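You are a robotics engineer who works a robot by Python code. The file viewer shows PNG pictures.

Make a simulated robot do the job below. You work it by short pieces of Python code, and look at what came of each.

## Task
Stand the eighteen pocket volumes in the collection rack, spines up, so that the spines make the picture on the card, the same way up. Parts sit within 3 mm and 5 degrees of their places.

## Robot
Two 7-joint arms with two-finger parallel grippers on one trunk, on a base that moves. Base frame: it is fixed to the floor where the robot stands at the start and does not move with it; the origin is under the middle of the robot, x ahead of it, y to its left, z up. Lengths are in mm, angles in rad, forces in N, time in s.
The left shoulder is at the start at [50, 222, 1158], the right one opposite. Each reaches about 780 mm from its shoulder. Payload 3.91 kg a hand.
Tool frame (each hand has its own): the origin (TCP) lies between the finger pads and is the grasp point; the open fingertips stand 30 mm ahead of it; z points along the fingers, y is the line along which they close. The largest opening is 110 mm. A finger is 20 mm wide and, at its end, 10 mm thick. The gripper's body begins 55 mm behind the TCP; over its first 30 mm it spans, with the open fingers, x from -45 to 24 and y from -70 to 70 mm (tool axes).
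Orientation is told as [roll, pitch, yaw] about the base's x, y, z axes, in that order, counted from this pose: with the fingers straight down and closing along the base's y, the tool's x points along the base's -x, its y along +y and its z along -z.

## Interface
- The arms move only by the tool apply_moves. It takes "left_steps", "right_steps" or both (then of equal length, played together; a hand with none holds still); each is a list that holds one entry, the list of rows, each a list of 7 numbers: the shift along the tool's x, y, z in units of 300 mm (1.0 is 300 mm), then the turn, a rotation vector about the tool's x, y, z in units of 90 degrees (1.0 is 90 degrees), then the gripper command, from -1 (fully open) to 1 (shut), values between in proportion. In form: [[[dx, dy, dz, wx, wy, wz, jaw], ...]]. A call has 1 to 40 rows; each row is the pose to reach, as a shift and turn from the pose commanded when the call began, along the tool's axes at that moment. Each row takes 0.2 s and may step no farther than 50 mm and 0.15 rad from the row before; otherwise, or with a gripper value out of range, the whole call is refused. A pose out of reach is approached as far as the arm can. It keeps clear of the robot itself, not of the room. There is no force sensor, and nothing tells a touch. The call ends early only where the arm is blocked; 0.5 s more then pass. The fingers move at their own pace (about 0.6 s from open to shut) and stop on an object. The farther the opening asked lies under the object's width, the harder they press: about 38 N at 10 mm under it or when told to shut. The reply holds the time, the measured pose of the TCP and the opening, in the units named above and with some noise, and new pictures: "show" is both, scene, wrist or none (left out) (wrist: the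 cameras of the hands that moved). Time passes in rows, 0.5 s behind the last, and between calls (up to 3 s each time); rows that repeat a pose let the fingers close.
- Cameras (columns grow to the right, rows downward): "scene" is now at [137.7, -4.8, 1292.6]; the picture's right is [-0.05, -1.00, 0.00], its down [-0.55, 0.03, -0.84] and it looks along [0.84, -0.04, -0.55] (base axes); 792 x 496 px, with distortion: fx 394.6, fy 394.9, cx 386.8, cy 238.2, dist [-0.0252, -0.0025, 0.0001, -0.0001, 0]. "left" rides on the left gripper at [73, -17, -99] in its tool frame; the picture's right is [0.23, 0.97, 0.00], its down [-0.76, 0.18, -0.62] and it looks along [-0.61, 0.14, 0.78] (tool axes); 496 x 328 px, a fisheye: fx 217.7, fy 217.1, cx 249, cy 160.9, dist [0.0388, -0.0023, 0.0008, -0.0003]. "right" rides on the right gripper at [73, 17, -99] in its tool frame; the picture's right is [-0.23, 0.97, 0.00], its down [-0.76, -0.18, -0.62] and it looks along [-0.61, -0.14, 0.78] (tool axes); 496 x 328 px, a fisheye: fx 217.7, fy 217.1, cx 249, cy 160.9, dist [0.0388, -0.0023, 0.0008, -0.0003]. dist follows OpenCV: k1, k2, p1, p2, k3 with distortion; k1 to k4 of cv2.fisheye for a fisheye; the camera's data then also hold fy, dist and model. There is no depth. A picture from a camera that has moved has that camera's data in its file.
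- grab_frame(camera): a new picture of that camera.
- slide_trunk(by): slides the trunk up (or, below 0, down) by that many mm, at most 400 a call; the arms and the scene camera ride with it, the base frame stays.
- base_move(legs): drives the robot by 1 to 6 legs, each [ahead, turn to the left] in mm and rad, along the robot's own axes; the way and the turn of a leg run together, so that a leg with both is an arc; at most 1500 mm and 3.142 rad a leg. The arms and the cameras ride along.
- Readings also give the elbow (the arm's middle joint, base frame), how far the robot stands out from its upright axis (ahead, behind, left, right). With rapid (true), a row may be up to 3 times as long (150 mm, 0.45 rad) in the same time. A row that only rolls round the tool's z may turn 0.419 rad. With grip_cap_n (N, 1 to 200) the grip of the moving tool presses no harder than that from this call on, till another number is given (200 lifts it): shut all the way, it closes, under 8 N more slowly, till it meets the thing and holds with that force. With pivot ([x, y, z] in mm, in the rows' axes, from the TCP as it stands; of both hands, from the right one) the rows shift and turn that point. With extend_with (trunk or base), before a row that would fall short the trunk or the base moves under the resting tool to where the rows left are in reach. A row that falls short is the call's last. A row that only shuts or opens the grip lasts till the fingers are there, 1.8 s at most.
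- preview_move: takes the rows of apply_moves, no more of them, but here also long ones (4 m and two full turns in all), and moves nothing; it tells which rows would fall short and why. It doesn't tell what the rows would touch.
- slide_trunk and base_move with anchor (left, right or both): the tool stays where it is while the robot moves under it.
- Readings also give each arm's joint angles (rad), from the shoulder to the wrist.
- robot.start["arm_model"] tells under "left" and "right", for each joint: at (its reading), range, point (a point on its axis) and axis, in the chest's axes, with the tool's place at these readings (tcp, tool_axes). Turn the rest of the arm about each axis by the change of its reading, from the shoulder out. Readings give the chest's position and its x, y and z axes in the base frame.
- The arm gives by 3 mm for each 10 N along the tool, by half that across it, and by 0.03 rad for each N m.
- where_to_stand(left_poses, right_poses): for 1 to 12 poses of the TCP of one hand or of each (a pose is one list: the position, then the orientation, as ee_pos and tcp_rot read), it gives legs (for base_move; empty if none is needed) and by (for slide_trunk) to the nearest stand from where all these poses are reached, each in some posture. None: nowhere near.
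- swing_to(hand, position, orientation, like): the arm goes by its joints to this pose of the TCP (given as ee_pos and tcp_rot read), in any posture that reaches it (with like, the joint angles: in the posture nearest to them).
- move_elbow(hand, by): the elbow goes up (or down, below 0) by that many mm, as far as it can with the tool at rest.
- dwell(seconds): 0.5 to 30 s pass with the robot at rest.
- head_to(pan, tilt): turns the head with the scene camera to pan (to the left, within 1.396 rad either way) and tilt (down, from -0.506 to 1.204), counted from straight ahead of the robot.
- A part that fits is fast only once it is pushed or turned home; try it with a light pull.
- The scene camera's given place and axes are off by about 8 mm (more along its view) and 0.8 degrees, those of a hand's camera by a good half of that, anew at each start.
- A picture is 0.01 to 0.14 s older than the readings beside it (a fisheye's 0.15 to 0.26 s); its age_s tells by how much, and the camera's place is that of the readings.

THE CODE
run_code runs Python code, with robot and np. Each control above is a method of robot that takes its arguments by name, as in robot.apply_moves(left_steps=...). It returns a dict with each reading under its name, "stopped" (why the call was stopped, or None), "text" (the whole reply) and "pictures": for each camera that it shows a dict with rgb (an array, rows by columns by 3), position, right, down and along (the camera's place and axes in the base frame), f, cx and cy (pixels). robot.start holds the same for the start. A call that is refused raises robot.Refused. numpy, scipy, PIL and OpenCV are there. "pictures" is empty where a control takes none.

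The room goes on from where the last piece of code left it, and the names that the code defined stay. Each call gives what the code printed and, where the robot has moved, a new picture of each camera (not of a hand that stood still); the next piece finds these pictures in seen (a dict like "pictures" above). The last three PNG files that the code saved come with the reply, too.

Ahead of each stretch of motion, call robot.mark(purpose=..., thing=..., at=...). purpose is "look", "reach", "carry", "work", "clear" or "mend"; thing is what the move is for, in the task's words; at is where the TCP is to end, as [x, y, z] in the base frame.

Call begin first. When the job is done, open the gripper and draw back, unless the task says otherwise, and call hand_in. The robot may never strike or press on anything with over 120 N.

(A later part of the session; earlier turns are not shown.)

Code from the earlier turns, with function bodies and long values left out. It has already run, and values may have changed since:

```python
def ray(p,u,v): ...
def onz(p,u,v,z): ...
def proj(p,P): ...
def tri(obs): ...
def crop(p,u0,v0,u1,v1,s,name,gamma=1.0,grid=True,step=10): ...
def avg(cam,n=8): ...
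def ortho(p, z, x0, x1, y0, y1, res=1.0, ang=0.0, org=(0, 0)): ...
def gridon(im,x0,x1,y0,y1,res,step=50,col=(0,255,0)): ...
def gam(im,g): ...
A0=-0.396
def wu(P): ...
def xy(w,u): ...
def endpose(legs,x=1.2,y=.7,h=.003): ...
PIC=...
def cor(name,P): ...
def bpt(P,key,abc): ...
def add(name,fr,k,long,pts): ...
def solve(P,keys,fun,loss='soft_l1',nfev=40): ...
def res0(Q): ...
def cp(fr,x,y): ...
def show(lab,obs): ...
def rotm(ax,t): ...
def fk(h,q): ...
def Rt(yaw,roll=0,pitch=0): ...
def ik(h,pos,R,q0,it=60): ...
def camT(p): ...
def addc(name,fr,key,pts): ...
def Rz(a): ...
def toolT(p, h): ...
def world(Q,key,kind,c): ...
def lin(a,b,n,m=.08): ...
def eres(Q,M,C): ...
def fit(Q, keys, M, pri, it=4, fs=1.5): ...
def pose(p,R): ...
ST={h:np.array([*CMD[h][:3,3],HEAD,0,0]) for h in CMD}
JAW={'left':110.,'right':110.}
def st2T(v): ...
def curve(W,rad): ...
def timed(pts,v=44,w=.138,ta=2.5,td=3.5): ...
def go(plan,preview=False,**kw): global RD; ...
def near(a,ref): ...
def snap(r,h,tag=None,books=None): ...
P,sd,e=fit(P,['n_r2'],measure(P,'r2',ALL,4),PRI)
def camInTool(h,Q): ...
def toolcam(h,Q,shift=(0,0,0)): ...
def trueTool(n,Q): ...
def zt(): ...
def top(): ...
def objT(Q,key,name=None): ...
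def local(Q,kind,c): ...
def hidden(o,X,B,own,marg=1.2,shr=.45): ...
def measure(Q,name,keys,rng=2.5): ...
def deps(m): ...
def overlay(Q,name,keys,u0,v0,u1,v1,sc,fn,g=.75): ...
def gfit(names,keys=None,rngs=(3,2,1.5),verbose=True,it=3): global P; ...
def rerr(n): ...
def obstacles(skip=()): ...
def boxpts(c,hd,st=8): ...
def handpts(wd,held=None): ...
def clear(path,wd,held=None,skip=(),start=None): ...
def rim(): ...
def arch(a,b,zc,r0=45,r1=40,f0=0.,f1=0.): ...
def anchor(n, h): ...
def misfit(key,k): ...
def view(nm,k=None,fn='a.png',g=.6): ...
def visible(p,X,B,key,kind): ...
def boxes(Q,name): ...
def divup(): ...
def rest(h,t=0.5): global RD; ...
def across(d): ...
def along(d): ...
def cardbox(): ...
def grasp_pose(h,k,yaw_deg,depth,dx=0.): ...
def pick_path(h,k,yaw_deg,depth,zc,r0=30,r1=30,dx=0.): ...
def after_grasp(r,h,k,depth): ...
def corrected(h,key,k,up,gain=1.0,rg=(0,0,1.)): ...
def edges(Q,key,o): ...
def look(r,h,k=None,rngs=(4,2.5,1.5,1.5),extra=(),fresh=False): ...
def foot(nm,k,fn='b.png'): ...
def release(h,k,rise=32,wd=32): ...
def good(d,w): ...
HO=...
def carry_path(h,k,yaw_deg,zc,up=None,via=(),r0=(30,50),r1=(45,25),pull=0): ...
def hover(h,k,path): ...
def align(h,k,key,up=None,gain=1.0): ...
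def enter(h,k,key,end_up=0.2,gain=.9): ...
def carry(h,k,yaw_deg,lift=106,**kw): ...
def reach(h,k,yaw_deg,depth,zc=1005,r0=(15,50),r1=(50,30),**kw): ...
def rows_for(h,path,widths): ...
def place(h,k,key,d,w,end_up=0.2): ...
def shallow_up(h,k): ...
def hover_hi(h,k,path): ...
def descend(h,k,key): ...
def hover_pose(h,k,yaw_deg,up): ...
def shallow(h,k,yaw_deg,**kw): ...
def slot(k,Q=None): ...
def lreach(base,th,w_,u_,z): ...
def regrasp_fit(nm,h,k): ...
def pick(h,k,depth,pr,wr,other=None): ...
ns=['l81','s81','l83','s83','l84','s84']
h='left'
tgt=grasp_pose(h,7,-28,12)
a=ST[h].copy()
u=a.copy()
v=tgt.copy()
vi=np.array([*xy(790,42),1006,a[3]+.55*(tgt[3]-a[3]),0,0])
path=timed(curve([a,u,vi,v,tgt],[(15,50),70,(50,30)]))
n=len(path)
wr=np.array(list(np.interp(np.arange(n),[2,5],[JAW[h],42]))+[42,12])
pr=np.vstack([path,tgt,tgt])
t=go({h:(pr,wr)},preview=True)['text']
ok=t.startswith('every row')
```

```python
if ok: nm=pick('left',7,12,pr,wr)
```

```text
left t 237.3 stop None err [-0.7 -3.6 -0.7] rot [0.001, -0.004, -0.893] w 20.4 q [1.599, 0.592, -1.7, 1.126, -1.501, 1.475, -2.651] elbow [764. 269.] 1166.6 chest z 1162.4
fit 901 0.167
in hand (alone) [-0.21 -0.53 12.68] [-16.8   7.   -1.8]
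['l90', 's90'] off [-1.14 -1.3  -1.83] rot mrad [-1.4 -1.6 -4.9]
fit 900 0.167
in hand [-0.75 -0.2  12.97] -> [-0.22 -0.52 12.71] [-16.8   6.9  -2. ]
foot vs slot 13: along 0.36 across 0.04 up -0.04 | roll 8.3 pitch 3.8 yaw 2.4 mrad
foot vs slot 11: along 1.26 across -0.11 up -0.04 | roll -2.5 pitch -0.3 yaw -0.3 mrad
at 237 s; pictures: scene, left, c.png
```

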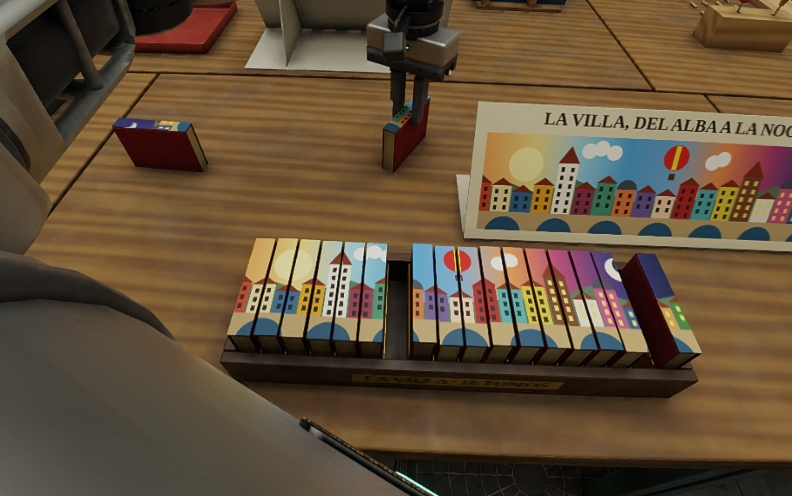

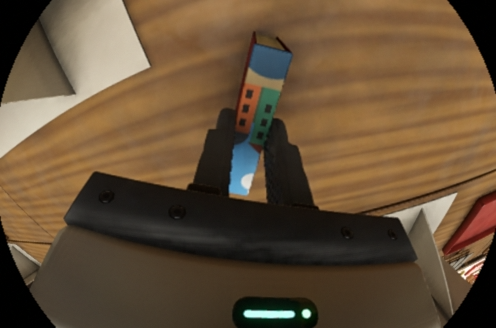

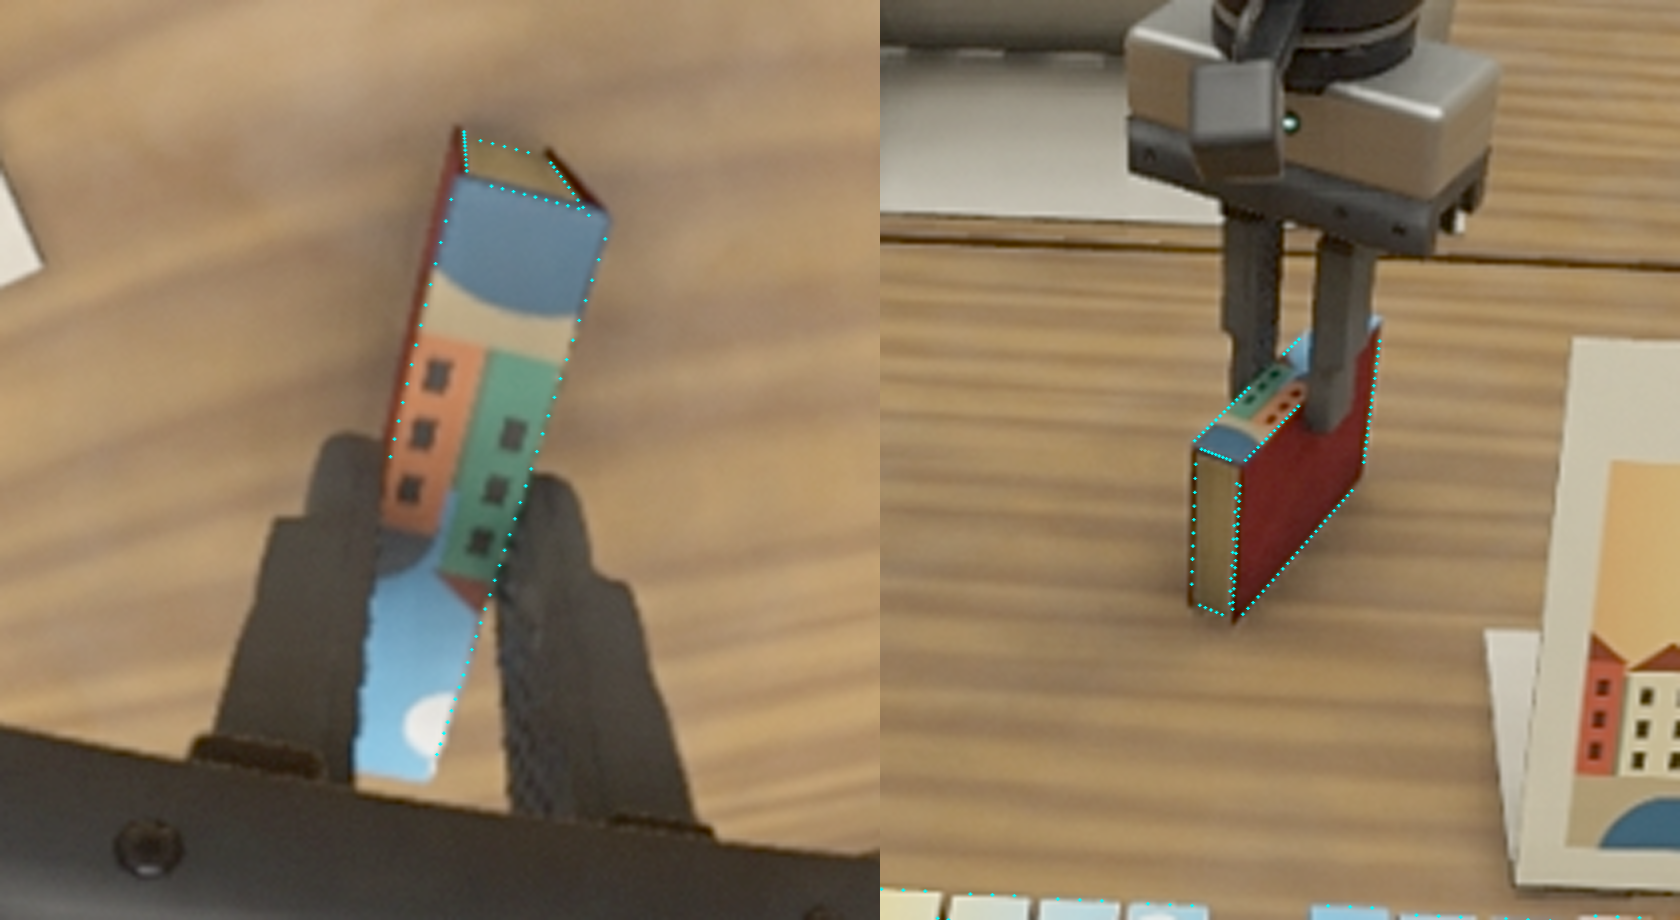

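```python
P['g7'][3:]*=.8
HO['left',0]=(np.array([-1.1,-.3,-.8]),HO['left',0][1])
path,ok=carry('left',7,0,up=80.5,r0=(22,40),r1=(35,18))
print(np.c_[[wu(p[:3]) for p in path],path[:,2],np.degrees(path[:,3]-A0)].round())
```

```text
clear 48 50 65 92 74 63 57 43 32 32 31 24k8 11k8 7k8
14 every row is in reach
[[ 939.   43.  960.  -28.]
 [ 939.   43.  985.  -28.]
 [ 939.   43. 1024.  -28.]
 [ 928.   43. 1060.  -27.]
 [ 888.   44. 1065.  -24.]
 [ 847.   45. 1065.  -20.]
 [ 806.   46. 1065.  -16.]
 [ 765.   47. 1065.  -12.]
 [ 725.   48. 1065.   -9.]
 [ 685.   49. 1065.   -5.]
 [ 653.   50. 1064.   -2.]
 [ 633.   50. 1057.   -0.]
 [ 629.   50. 1044.   -0.]
 [ 629.   50. 1040.   -0.]]
at 237 s; pictures: scene
```

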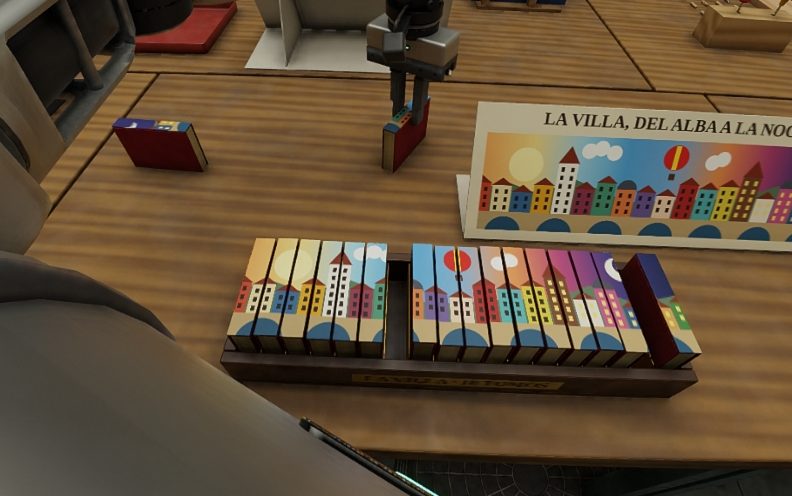

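```python
ok=shallow('left',7,0); print(ok)
```

```text
clear 48 50 65 92 74 63 57 43 32 32 31 24k8 11k8 7k8
14 every row is in reach
left t 240.5 stop None err [-0.5 -0.6 -0. ] rot [-0.011, -0.004, -0.401] w 20.4 q [1.929, 0.723, -1.642, 2.344, -1.271, 1.497, -1.086] elbow [749. 314.] 1244.6 chest z 1161.1
fit 1285 0.174
in hand (alone) [-0.06 -0.27 13.46] [-7.4  9.7 -3. ]
['l91', 's91'] off [-1.2   0.25  0.28] rot mrad [ 3.  -5.6 -4.1]
foot vs slot 7: along -0.49 across 0.63 up 80.83 | roll -2.7 pitch 4.1 yaw -0.5 mrad
foot vs slot 7: along -0.49 across 0.63 up 80.83 | roll -2.7 pitch 4.1 yaw -0.5 mrad
left t 241.9 stop None err [-0.9 -2.5 -0.6] rot [-0.011, -0.004, -0.401] w 20.4 q [1.836, 0.709, -1.717, 2.365, -1.417, 1.44, -1.056] elbow [752. 308.] 1220.5 chest z 1161.1
t 242.4 [-1.  -2.5 -0.5] [-0.011, -0.004, -0.401] [1.838, 0.709, -1.717, 2.363, -1.417, 1.44, -1.056]
fit 1208 0.164
in hand (alone) [-0.1  -0.25 12.92] [-10.7   8.1  -2.2]
['l92', 's92'] off [-0.81 -1.92 -1.99] rot mrad [ 0.6 -3.  -5.6]
foot vs slot 7: along 0.18 across -1.93 up 39.40 | roll -0.2 pitch 5.2 yaw -2.4 mrad
foot vs slot 7: along 0.18 across -1.93 up 39.40 | roll -0.2 pitch 5.2 yaw -2.4 mrad
left t 242.9 stop None err [ 0.2 -2.1 -1.2] rot [-0.011, -0.004, -0.401] w 20.4 q [1.838, 0.717, -1.716, 2.37, -1.415, 1.442, -1.058] elbow [754. 310.] 1220.4 chest z 1161.1
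t 243.4 [-0.9 -1.7 -0.6] [-0.011, -0.004, -0.401] [1.838, 0.721, -1.717, 2.372, -1.415, 1.442, -1.059]
fit 1207 0.165
in hand (alone) [-0.27 -0.1  13.66] [-16.6   7.3  -2.1]
fit 2415 0.165
in hand (all)   [-0.17 -0.19 13.2 ] [-13.    7.6  -2.1]
['l93', 's93'] off [-0.66 -1.32 -1.7 ] rot mrad [-0.8 -3.3 -8.6]
foot vs slot 7: along 0.30 across 0.42 up 39.81 | roll 0.8 pitch 4.3 yaw -3.2 mrad
foot vs slot 7: along 0.30 across 0.42 up 39.81 | roll 0.8 pitch 4.3 yaw -3.2 mrad
left t 244.2 stop None err [-0.3 -0.6  6.7] rot [-0.011, -0.015, -0.395] w 20.4 q [1.833, 0.717, -1.723, 2.379, -1.435, 1.442, -1.038] elbow [753. 310.] 1220.2 chest z 1161.5
fit 1193 0.159
in hand (alone) [-0.19 -0.14 13.96] [-7.9  7.7 -2.7]
['l94', 's94'] off [-0.76 -0.12  4.58] rot mrad [ 0.8 -9.2 -2.9]
foot vs slot 7: along 0.47 across 1.07 up 36.32 | roll -2.9 pitch -1.4 yaw 6.4 mrad
t 244.7 [-0.2 -0.5  6.7] [-0.013, -0.013, -0.395] [1.833, 0.717, -1.721, 2.379, -1.435, 1.442, -1.04]
fit 1194 0.163
in hand (alone) [-0.09 -0.26 12.96] [-7.2  7.  -0.8]
['l95', 's95'] off [-1.21  0.02  4.51] rot mrad [ -0.7 -13.   -3.9]
foot vs slot 7: along 0.29 across 0.91 up 37.26 | roll -5.0 pitch -5.9 yaw 3.4 mrad
NOT IN
CHECK
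False
at 245 s; pictures: scene, left, b.png, a.png
```

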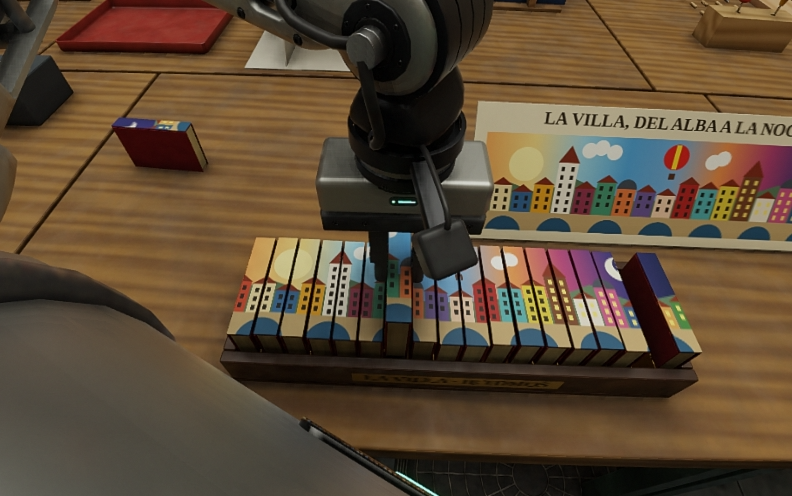

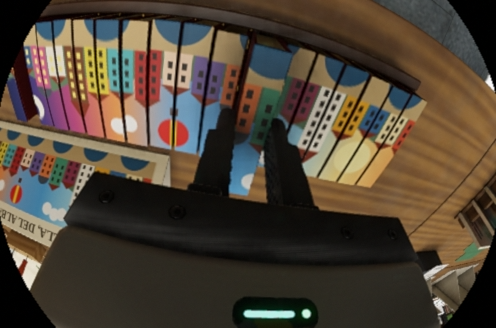

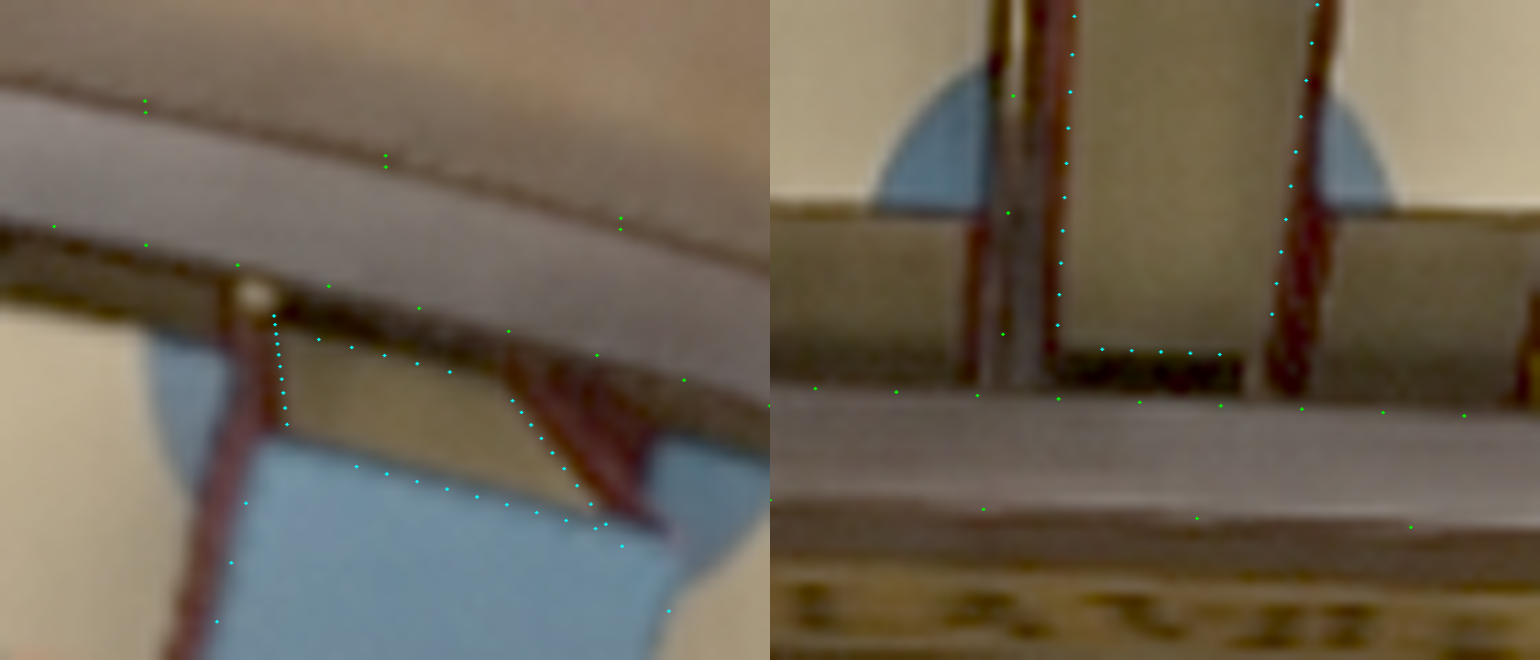

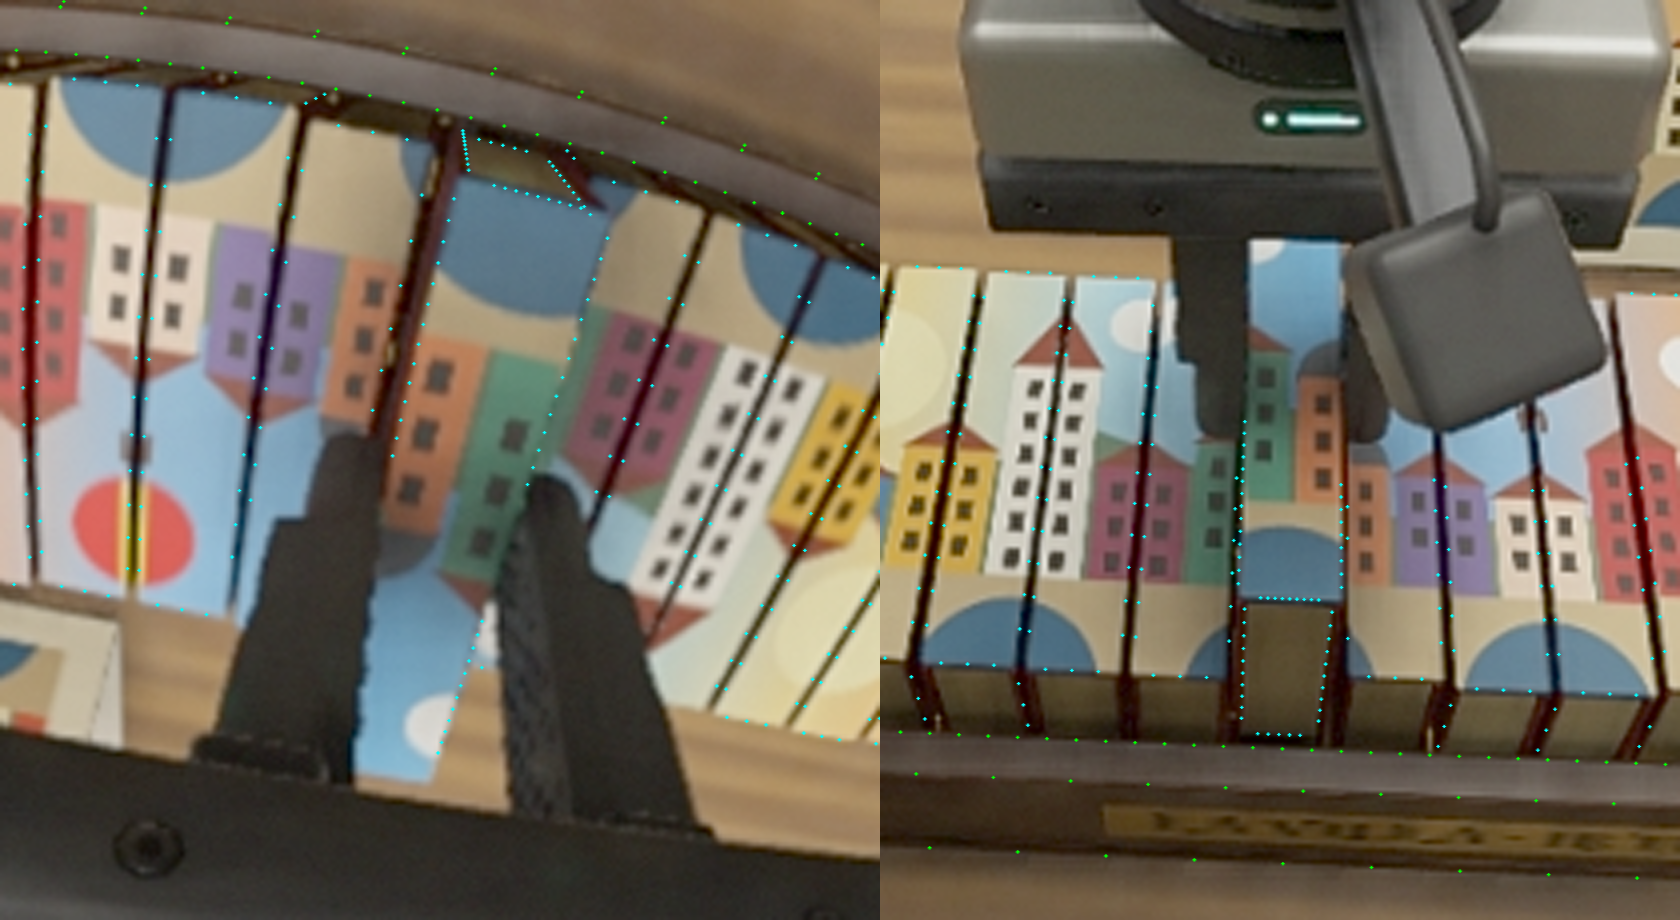

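```python
h='left'; k=7
tgt=ST[h].copy(); tgt[2]+=8.8; Rr,_=objT(P,'rack'); a=tgt.copy(); tgt[:3]+=Rr@[0,-0.95,0]; tgt[3]-=.002
robot.mark(purpose='mend',thing='pocket volume 7',at=list(map(float,tgt[:3])))
go({h:(np.array([a,tgt]),12)}); r=rest(h)
nm=look(r,h,k,rngs=(4,2,1.5),fresh=True); key=PIC[nm[0]]['books'][-1]; d,w=misfit(key,k); view(nm); foot(nm,k)
```

```text
left t 245.4 stop None err [ 0.9 -1.6  1. ] rot [-0.012, -0.002, -0.393] w 20.4 q [1.845, 0.714, -1.726, 2.37, -1.415, 1.435, -1.049] elbow [750. 311.] 1225.6 chest z 1162.9
t 245.9 [ 0.9 -1.7  1.1] [-0.012, -0.002, -0.393] [1.845, 0.714, -1.726, 2.37, -1.417, 1.435, -1.049]
fit 1206 0.169
in hand (alone) [-0.1  -0.26 12.88] [-9.7  6.1 -2.4]
['l96', 's96'] off [-0.75 -0.55 -1.49] rot mrad [ 0.4 -3.4 -0.6]
foot vs slot 7: along -0.01 across -0.33 up 40.13 | roll -1.4 pitch 2.7 yaw 6.3 mrad
at 246 s; pictures: scene, a.png, b.png
```

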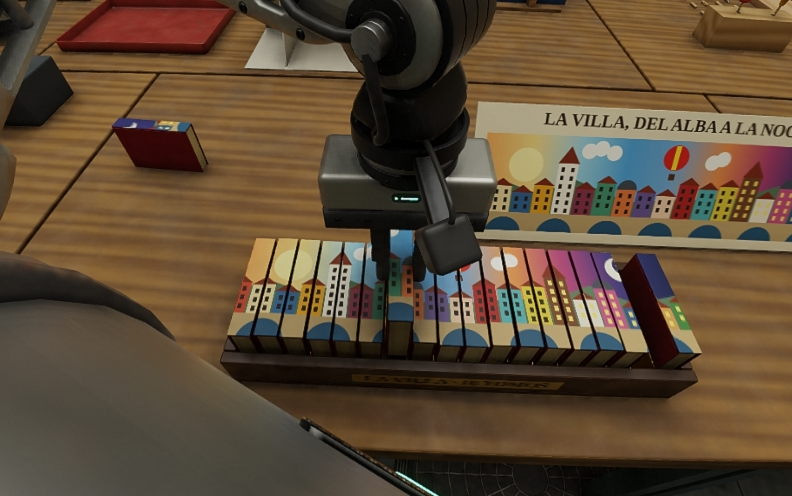

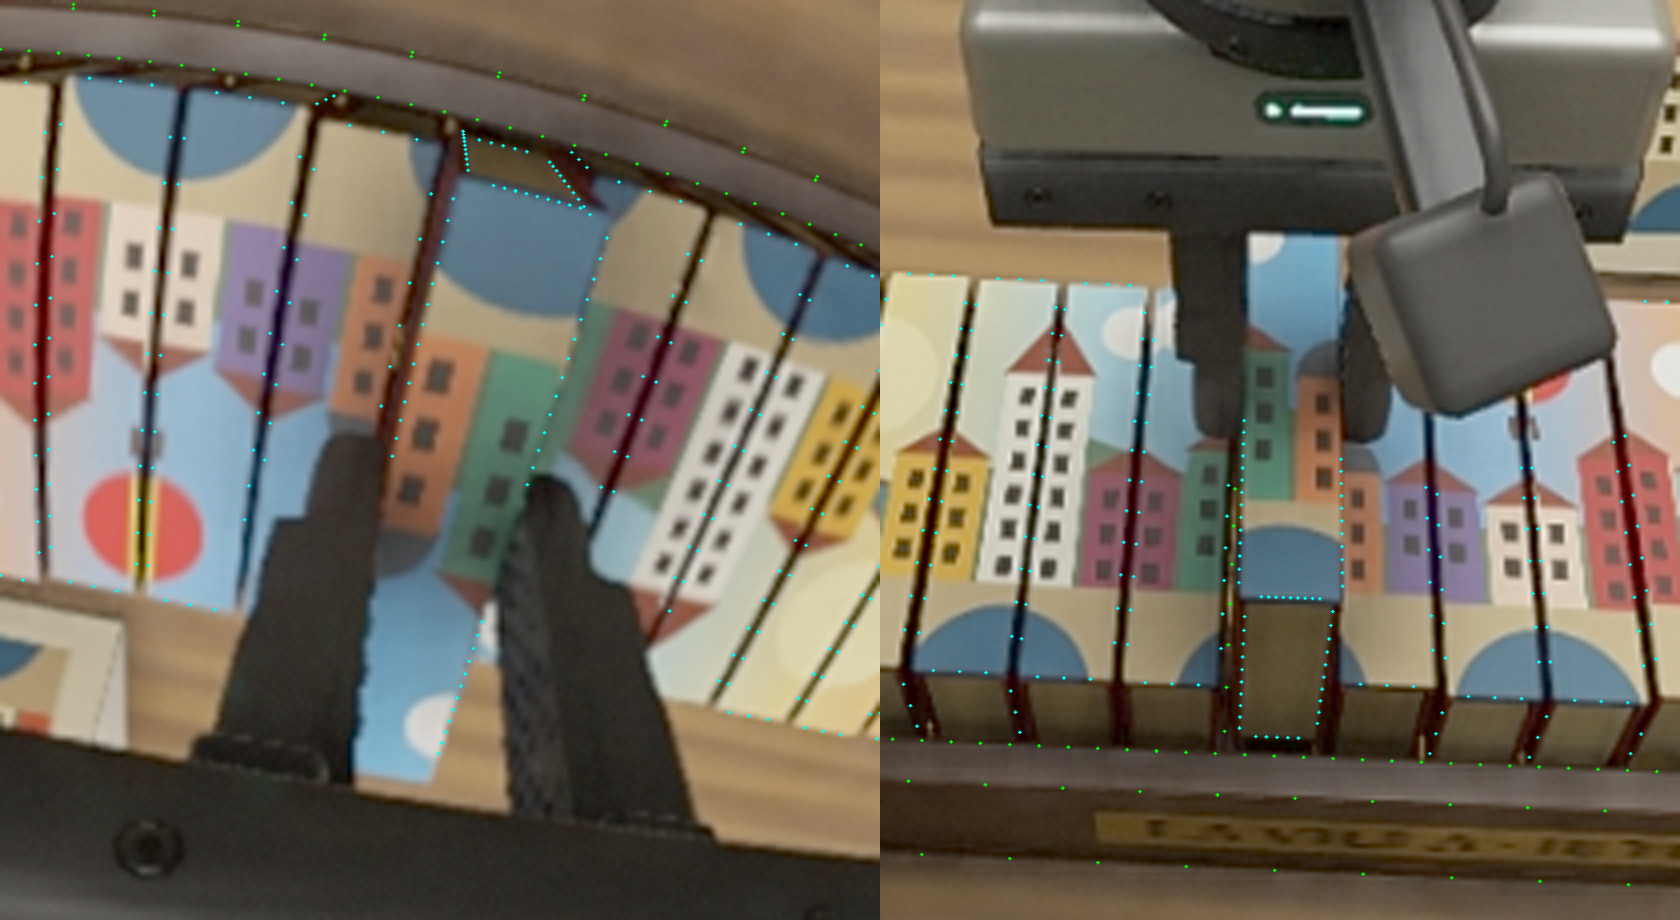

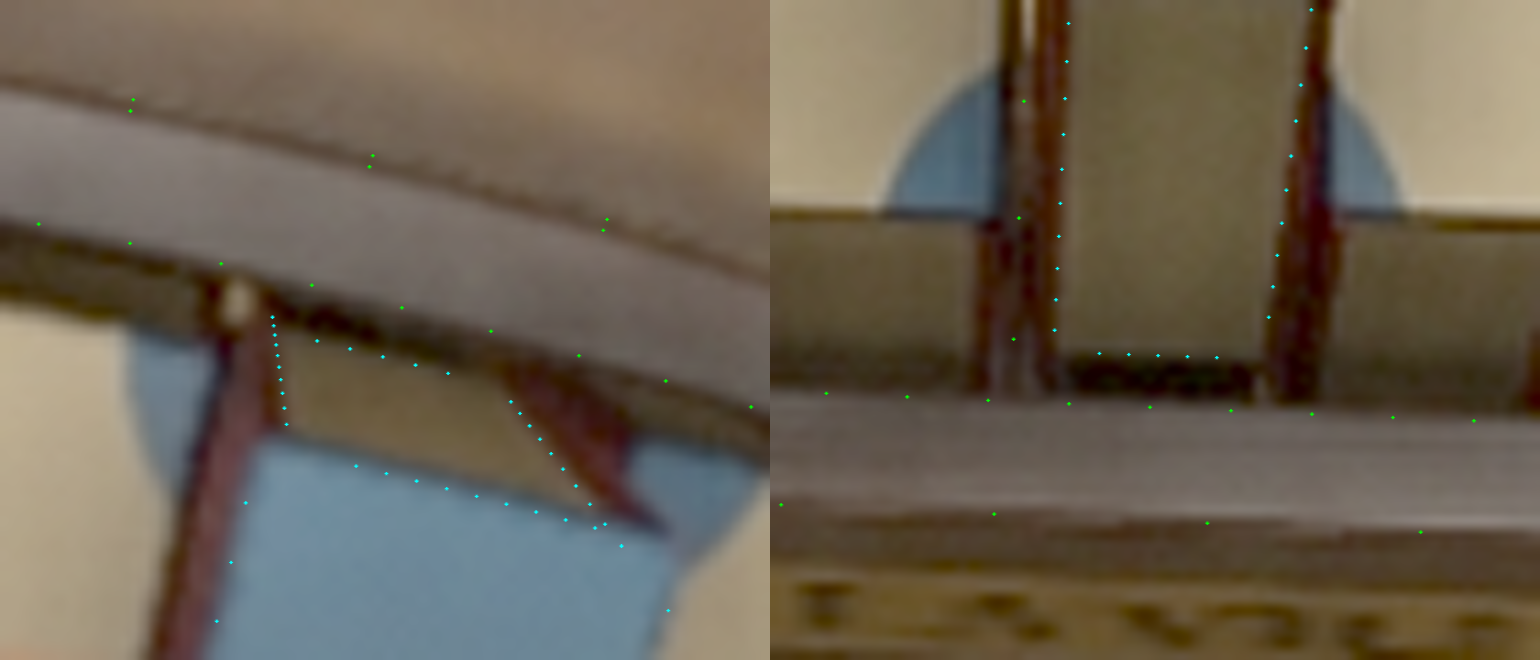

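```python
def enter2(h,k,key,end_up,gain=.2,ry=.7):
    d0,w0=misfit(key,k); s0=ST[h].copy()
    tgt=corrected(h,key,k,divup()-6,gain,rg=(0,0,ry)); a=tgt.copy(); a[2]=s0[2]-max(0,d0[2]-divup()-2); b_=tgt.copy(); b_[2]=tgt[2]+3.5
    r=go({h:(np.array([a,b_,tgt]),12)},show='both')
    nm=look(r,h,k,rngs=(5,3,1.5),fresh=True); key=PIC[nm[0]]['books'][-1]; d,w=misfit(key,k)
    if d[2]>divup()-1.8:
        r=rest(h); nm=look(r,h,k,rngs=(5,3,1.5),fresh=True); key=PIC[nm[0]]['books'][-1]; d,w=misfit(key,k)
    if d[2]>divup()-1.8: print('NOT IN'); return nm,key,False
    tgt=corrected(h,key,k,end_up,gain=.3,rg=(.6,0,.3)); tgt[2]=s0[2]-d0[2]+end_up
    path=timed(curve([ST[h],tgt],[]),v=18,ta=1.5,td=2.5)
    r=go({h:(path,12)},show='both')
    nm=look(r,h,k,fresh=True); key=PIC[nm[0]]['books'][-1]; d,w=misfit(key,k)
    return nm,key,abs(d[2]-end_up)<4
robot.mark(purpose='carry',thing='pocket volume 7',at=list(map(float,ST[h][:3]-[0,0,25.5])))
nm,key,ok=enter2(h,7,key,shallow_up(h,7)); view(nm); print(ok)
```

```text
foot vs slot 7: along -0.01 across -0.33 up 40.13 | roll -1.4 pitch 2.7 yaw 6.3 mrad
left t 246.7 stop None err [-0.6 -1.7  0.4] rot [-0.011, -0.005, -0.401] w 20.4 q [1.826, 0.712, -1.742, 2.372, -1.445, 1.424, -1.052] elbow [755. 308.] 1217.2 chest z 1163.0
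fit 1162 0.234
in hand (alone) [-0.33  0.01 14.7 ] [-16.8   5.9  -5.1]
['l97', 's97'] off [-0.47 -0.89  0.61] rot mrad [-1.8 -6.9 -5.5]
foot vs slot 7: along 0.85 across -0.02 up 32.08 | roll 3.5 pitch -1.0 yaw -0.2 mrad
left t 247.8 stop None err [ 0.1 -1.4 -0.7] rot [-0.011, -0.007, -0.401] w 20.4 q [1.784, 0.703, -1.777, 2.374, -1.515, 1.401, -1.037] elbow [755. 307.] 1209.0 chest z 1163.0
fit 1118 0.165
in hand (alone) [-0.29 -0.13 14.51] [-5.8 14.7 -2.4]
['l98', 's98'] off [-0.32 -1.25 -1.71] rot mrad [ 2.2 -2.4 -4.5]
foot vs slot 7: along -0.35 across -0.97 up 12.77 | roll -5.6 pitch 12.3 yaw -2.0 mrad
True
at 248 s; pictures: scene, left, a.png
```

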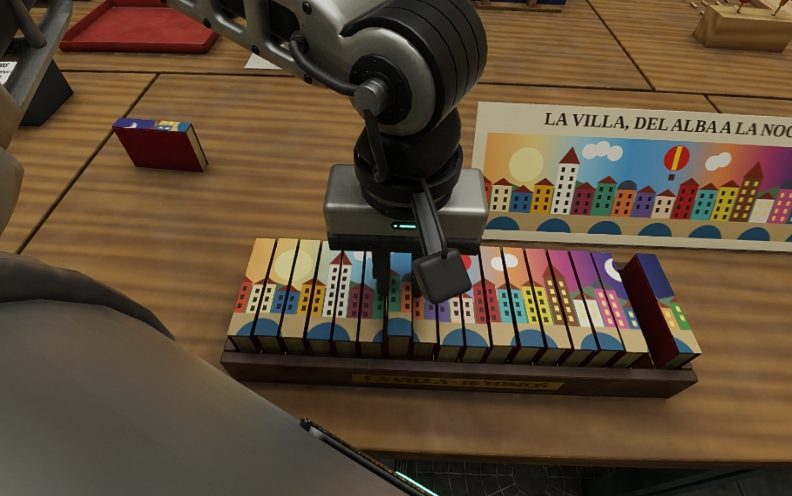

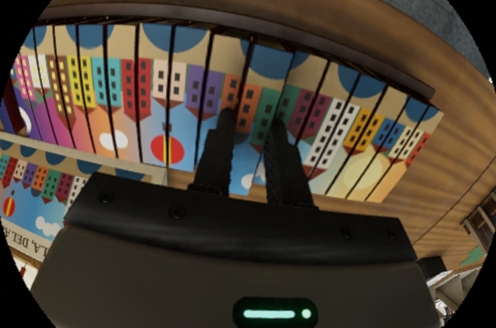

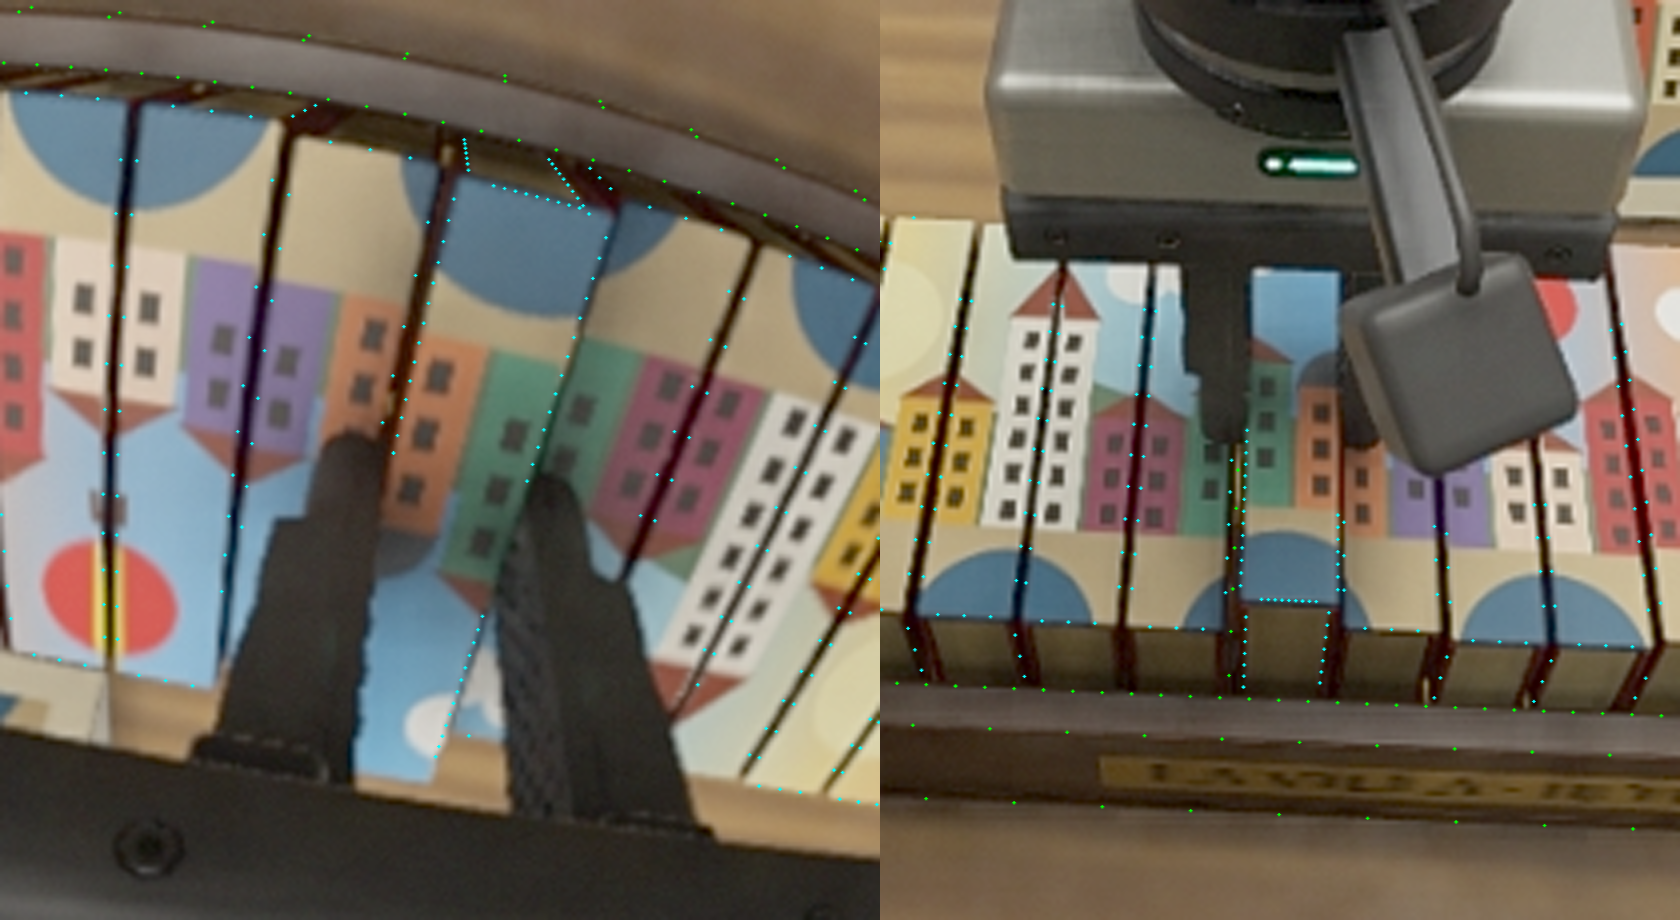

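```python
r=release('left',7,rise=16)
pr,wr,ok=reach('left',17,86,12,zc=1006)
print(np.c_[[wu(p[:3]) for p in pr],pr[:,2],np.degrees(pr[:,3]-A0)].round())
```

```text
left t 249.5 stop None err [-0.2 -1.  -0.1] rot [-0.005, -0.006, -0.401] w 32.2 q [1.817, 0.709, -1.738, 2.368, -1.45, 1.433, -1.051] elbow [754. 305.] 1219.0 chest z 1163.0
clear 21k8 28 32 32 32 37 59 91 121 153 183 183 169 168 168 168 168
17 every row is in reach
[[ 631.   53.  998.    1.]
 [ 644.   72. 1005.    5.]
 [ 667.  103. 1006.   13.]
 [ 690.  135. 1006.   21.]
 [ 713.  167. 1006.   28.]
 [ 737.  199. 1006.   36.]
 [ 760.  231. 1006.   44.]
 [ 783.  263. 1006.   52.]
 [ 807.  295. 1006.   60.]
 [ 830.  327. 1006.   68.]
 [ 854.  359. 1006.   75.]
 [ 876.  389. 1001.   83.]
 [ 886.  403.  977.   86.]
 [ 886.  403.  958.   86.]
 [ 886.  403.  952.   86.]
 [ 886.  403.  952.   86.]
 [ 886.  403.  952.   86.]]
at 249 s; pictures: scene, left
```

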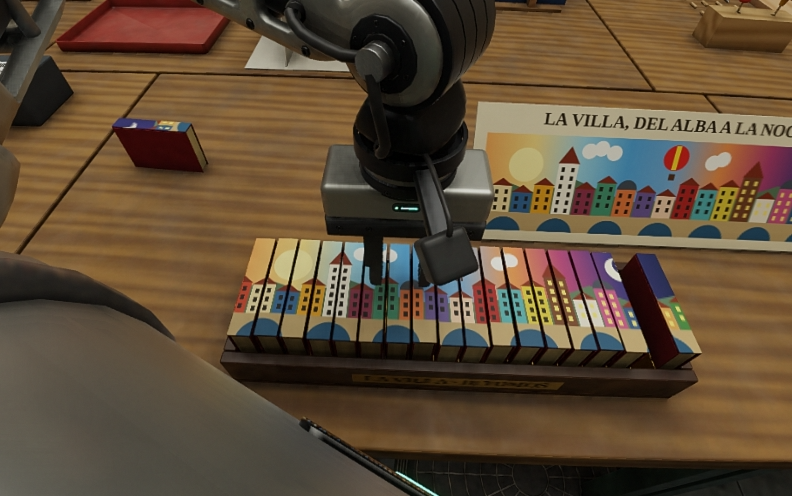

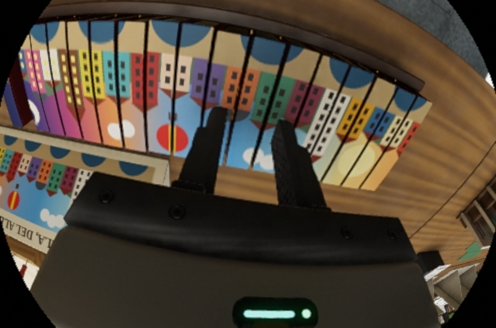

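```python
if ok:
    nm=pick('left',17,12,pr,wr)
    P['g17'][3:]*=.8
    path,ok=carry('left',17,0,up=80.5,r0=(22,40),r1=(35,18))
    print(np.c_[[wu(p[:3]) for p in path],path[:,2],np.degrees(path[:,3]-A0)].round())
```

```text
left t 253.3 stop None err [ 0.5 -1.3 -4.4] rot [0.002, 0.0, 1.105] w 20.3 q [1.656, 1.56, -1.744, 1.541, -1.566, 1.485, -1.197] elbow [619. 507.] 1160.9 chest z 1165.3
fit 864 0.165
in hand (alone) [-0.06  0.18 10.63] [ 8.6 -4.2  1.1]
['l99', 's99'] off [ 0.9  -0.39 -4.54] rot mrad [-0.9  3.6 -1.9]
fit 863 0.168
in hand [ 0.87 -0.2  10.26] -> [-0.07  0.1  10.28] [10.5 -1.   2.7]
foot vs slot 11: along 0.92 across 0.58 up -0.02 | roll 6.5 pitch 3.0 yaw -4.8 mrad
foot vs slot 7: along 0.04 across -0.18 up 0.01 | roll 0.2 pitch 0.1 yaw 1.5 mrad
clear 168 169 176 183 179 146 118 95 75 57 42 32 32 32 32 32 32 32 25 12k16 8k16
21 every row is in reach
[[ 886.  403.  961.   86.]
 [ 886.  403.  987.   86.]
 [ 886.  403. 1028.   86.]
 [ 878.  385. 1061.   84.]
 [ 861.  346. 1063.   78.]
 [ 844.  306. 1063.   72.]
 [ 826.  266. 1063.   66.]
 [ 809.  227. 1063.   60.]
 [ 791.  187. 1063.   55.]
 [ 774.  148. 1063.   49.]
 [ 757.  108. 1063.   43.]
 [ 739.   68. 1063.   37.]
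 [ 722.   29. 1063.   31.]
 [ 705.  -11. 1063.   26.]
 [ 687.  -50. 1063.   20.]
 [ 670.  -90. 1063.   14.]
 [ 653. -128. 1063.    8.]
 [ 639. -159. 1062.    4.]
 [ 630. -180. 1055.    1.]
 [ 628. -184. 1042.    0.]
 [ 628. -184. 1038.    0.]]
at 253 s; pictures: scene, left, c.png
```

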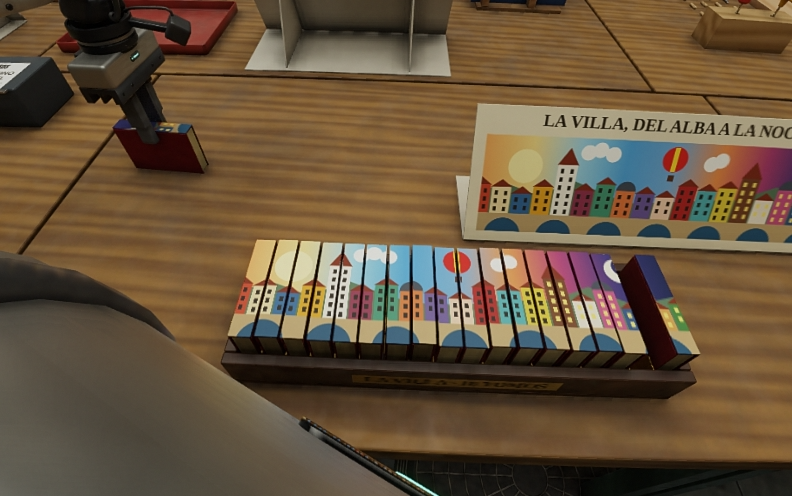

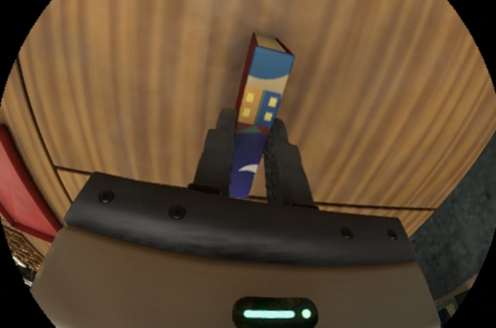

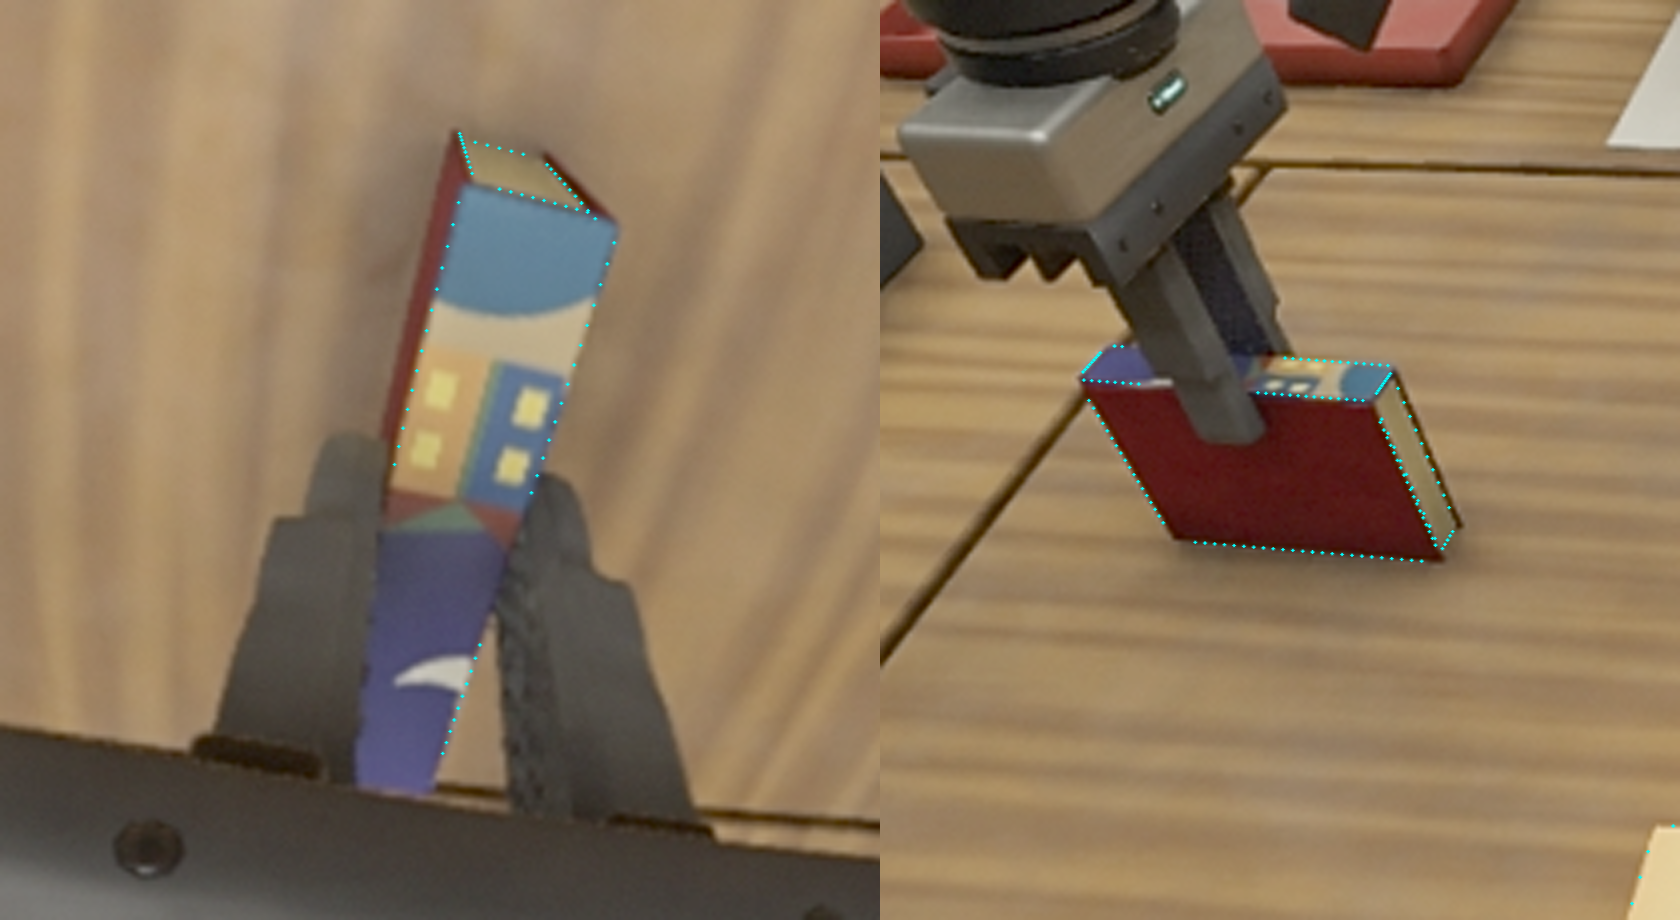

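```python
h='left'; k=17
HO['left',0]=(np.array([-1.4,0.,-.8]),HO['left',0][1])
path,ok=carry('left',17,0,up=80.5,r0=(22,40),r1=(35,18))
if ok:
    nm,key,d,w=hover_hi(h,k,path)
    if abs(d[1])<3 and abs(d[0])<3 and abs(d[2]-81)<4:
        nm,key,d,w=descend(h,k,key)
    else: print('HOVER OFF')
```

```text
clear 168 169 176 183 179 146 118 95 75 57 42 32 32 32 32 32 32 32 25 12k16 8k16
21 every row is in reach
left t 257.9 stop None err [-1.6  0.8 -0.2] rot [0.001, -0.004, -0.396] w 20.3 q [1.726, -0.049, -1.541, 1.433, -1.422, 1.616, -1.192] elbow [715.  89.] 1211.3 chest z 1166.9
fit 1306 0.218
in hand (alone) [-0.88  0.14 11.85] [4.7 4.8 2.3]
['l100', 's100'] off [-3.39  0.23  1.07] rot mrad [-10.6  -6.   -2.7]
foot vs slot 17: along -1.01 across -0.51 up 80.81 | roll -8.8 pitch -1.3 yaw -1.2 mrad
foot vs slot 17: along -1.01 across -0.51 up 80.81 | roll -8.8 pitch -1.3 yaw -1.2 mrad
left t 259.3 stop None err [-0.3 -1.2  0.2] rot [0.01, 0.0, -0.394] w 20.3 q [1.662, -0.051, -1.599, 1.436, -1.475, 1.562, -1.196] elbow [716.  89.] 1192.7 chest z 1166.9
t 259.8 [-0.2 -1.2  0.4] [0.012, 0.0, -0.394] [1.662, -0.051, -1.599, 1.436, -1.475, 1.562, -1.196]
fit 1201 0.165
in hand (alone) [-0.64 -0.12 10.27] [9.3 4.6 5.2]
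['l101', 's101'] off [-0.94 -0.66 -0.62] rot mrad [ 3.6 -0.1 -2.3]
foot vs slot 17: along 1.41 across -0.44 up 40.99 | roll 6.1 pitch 4.5 yaw -2.8 mrad
at 260 s; pictures: scene, left, a.png, b.png
```

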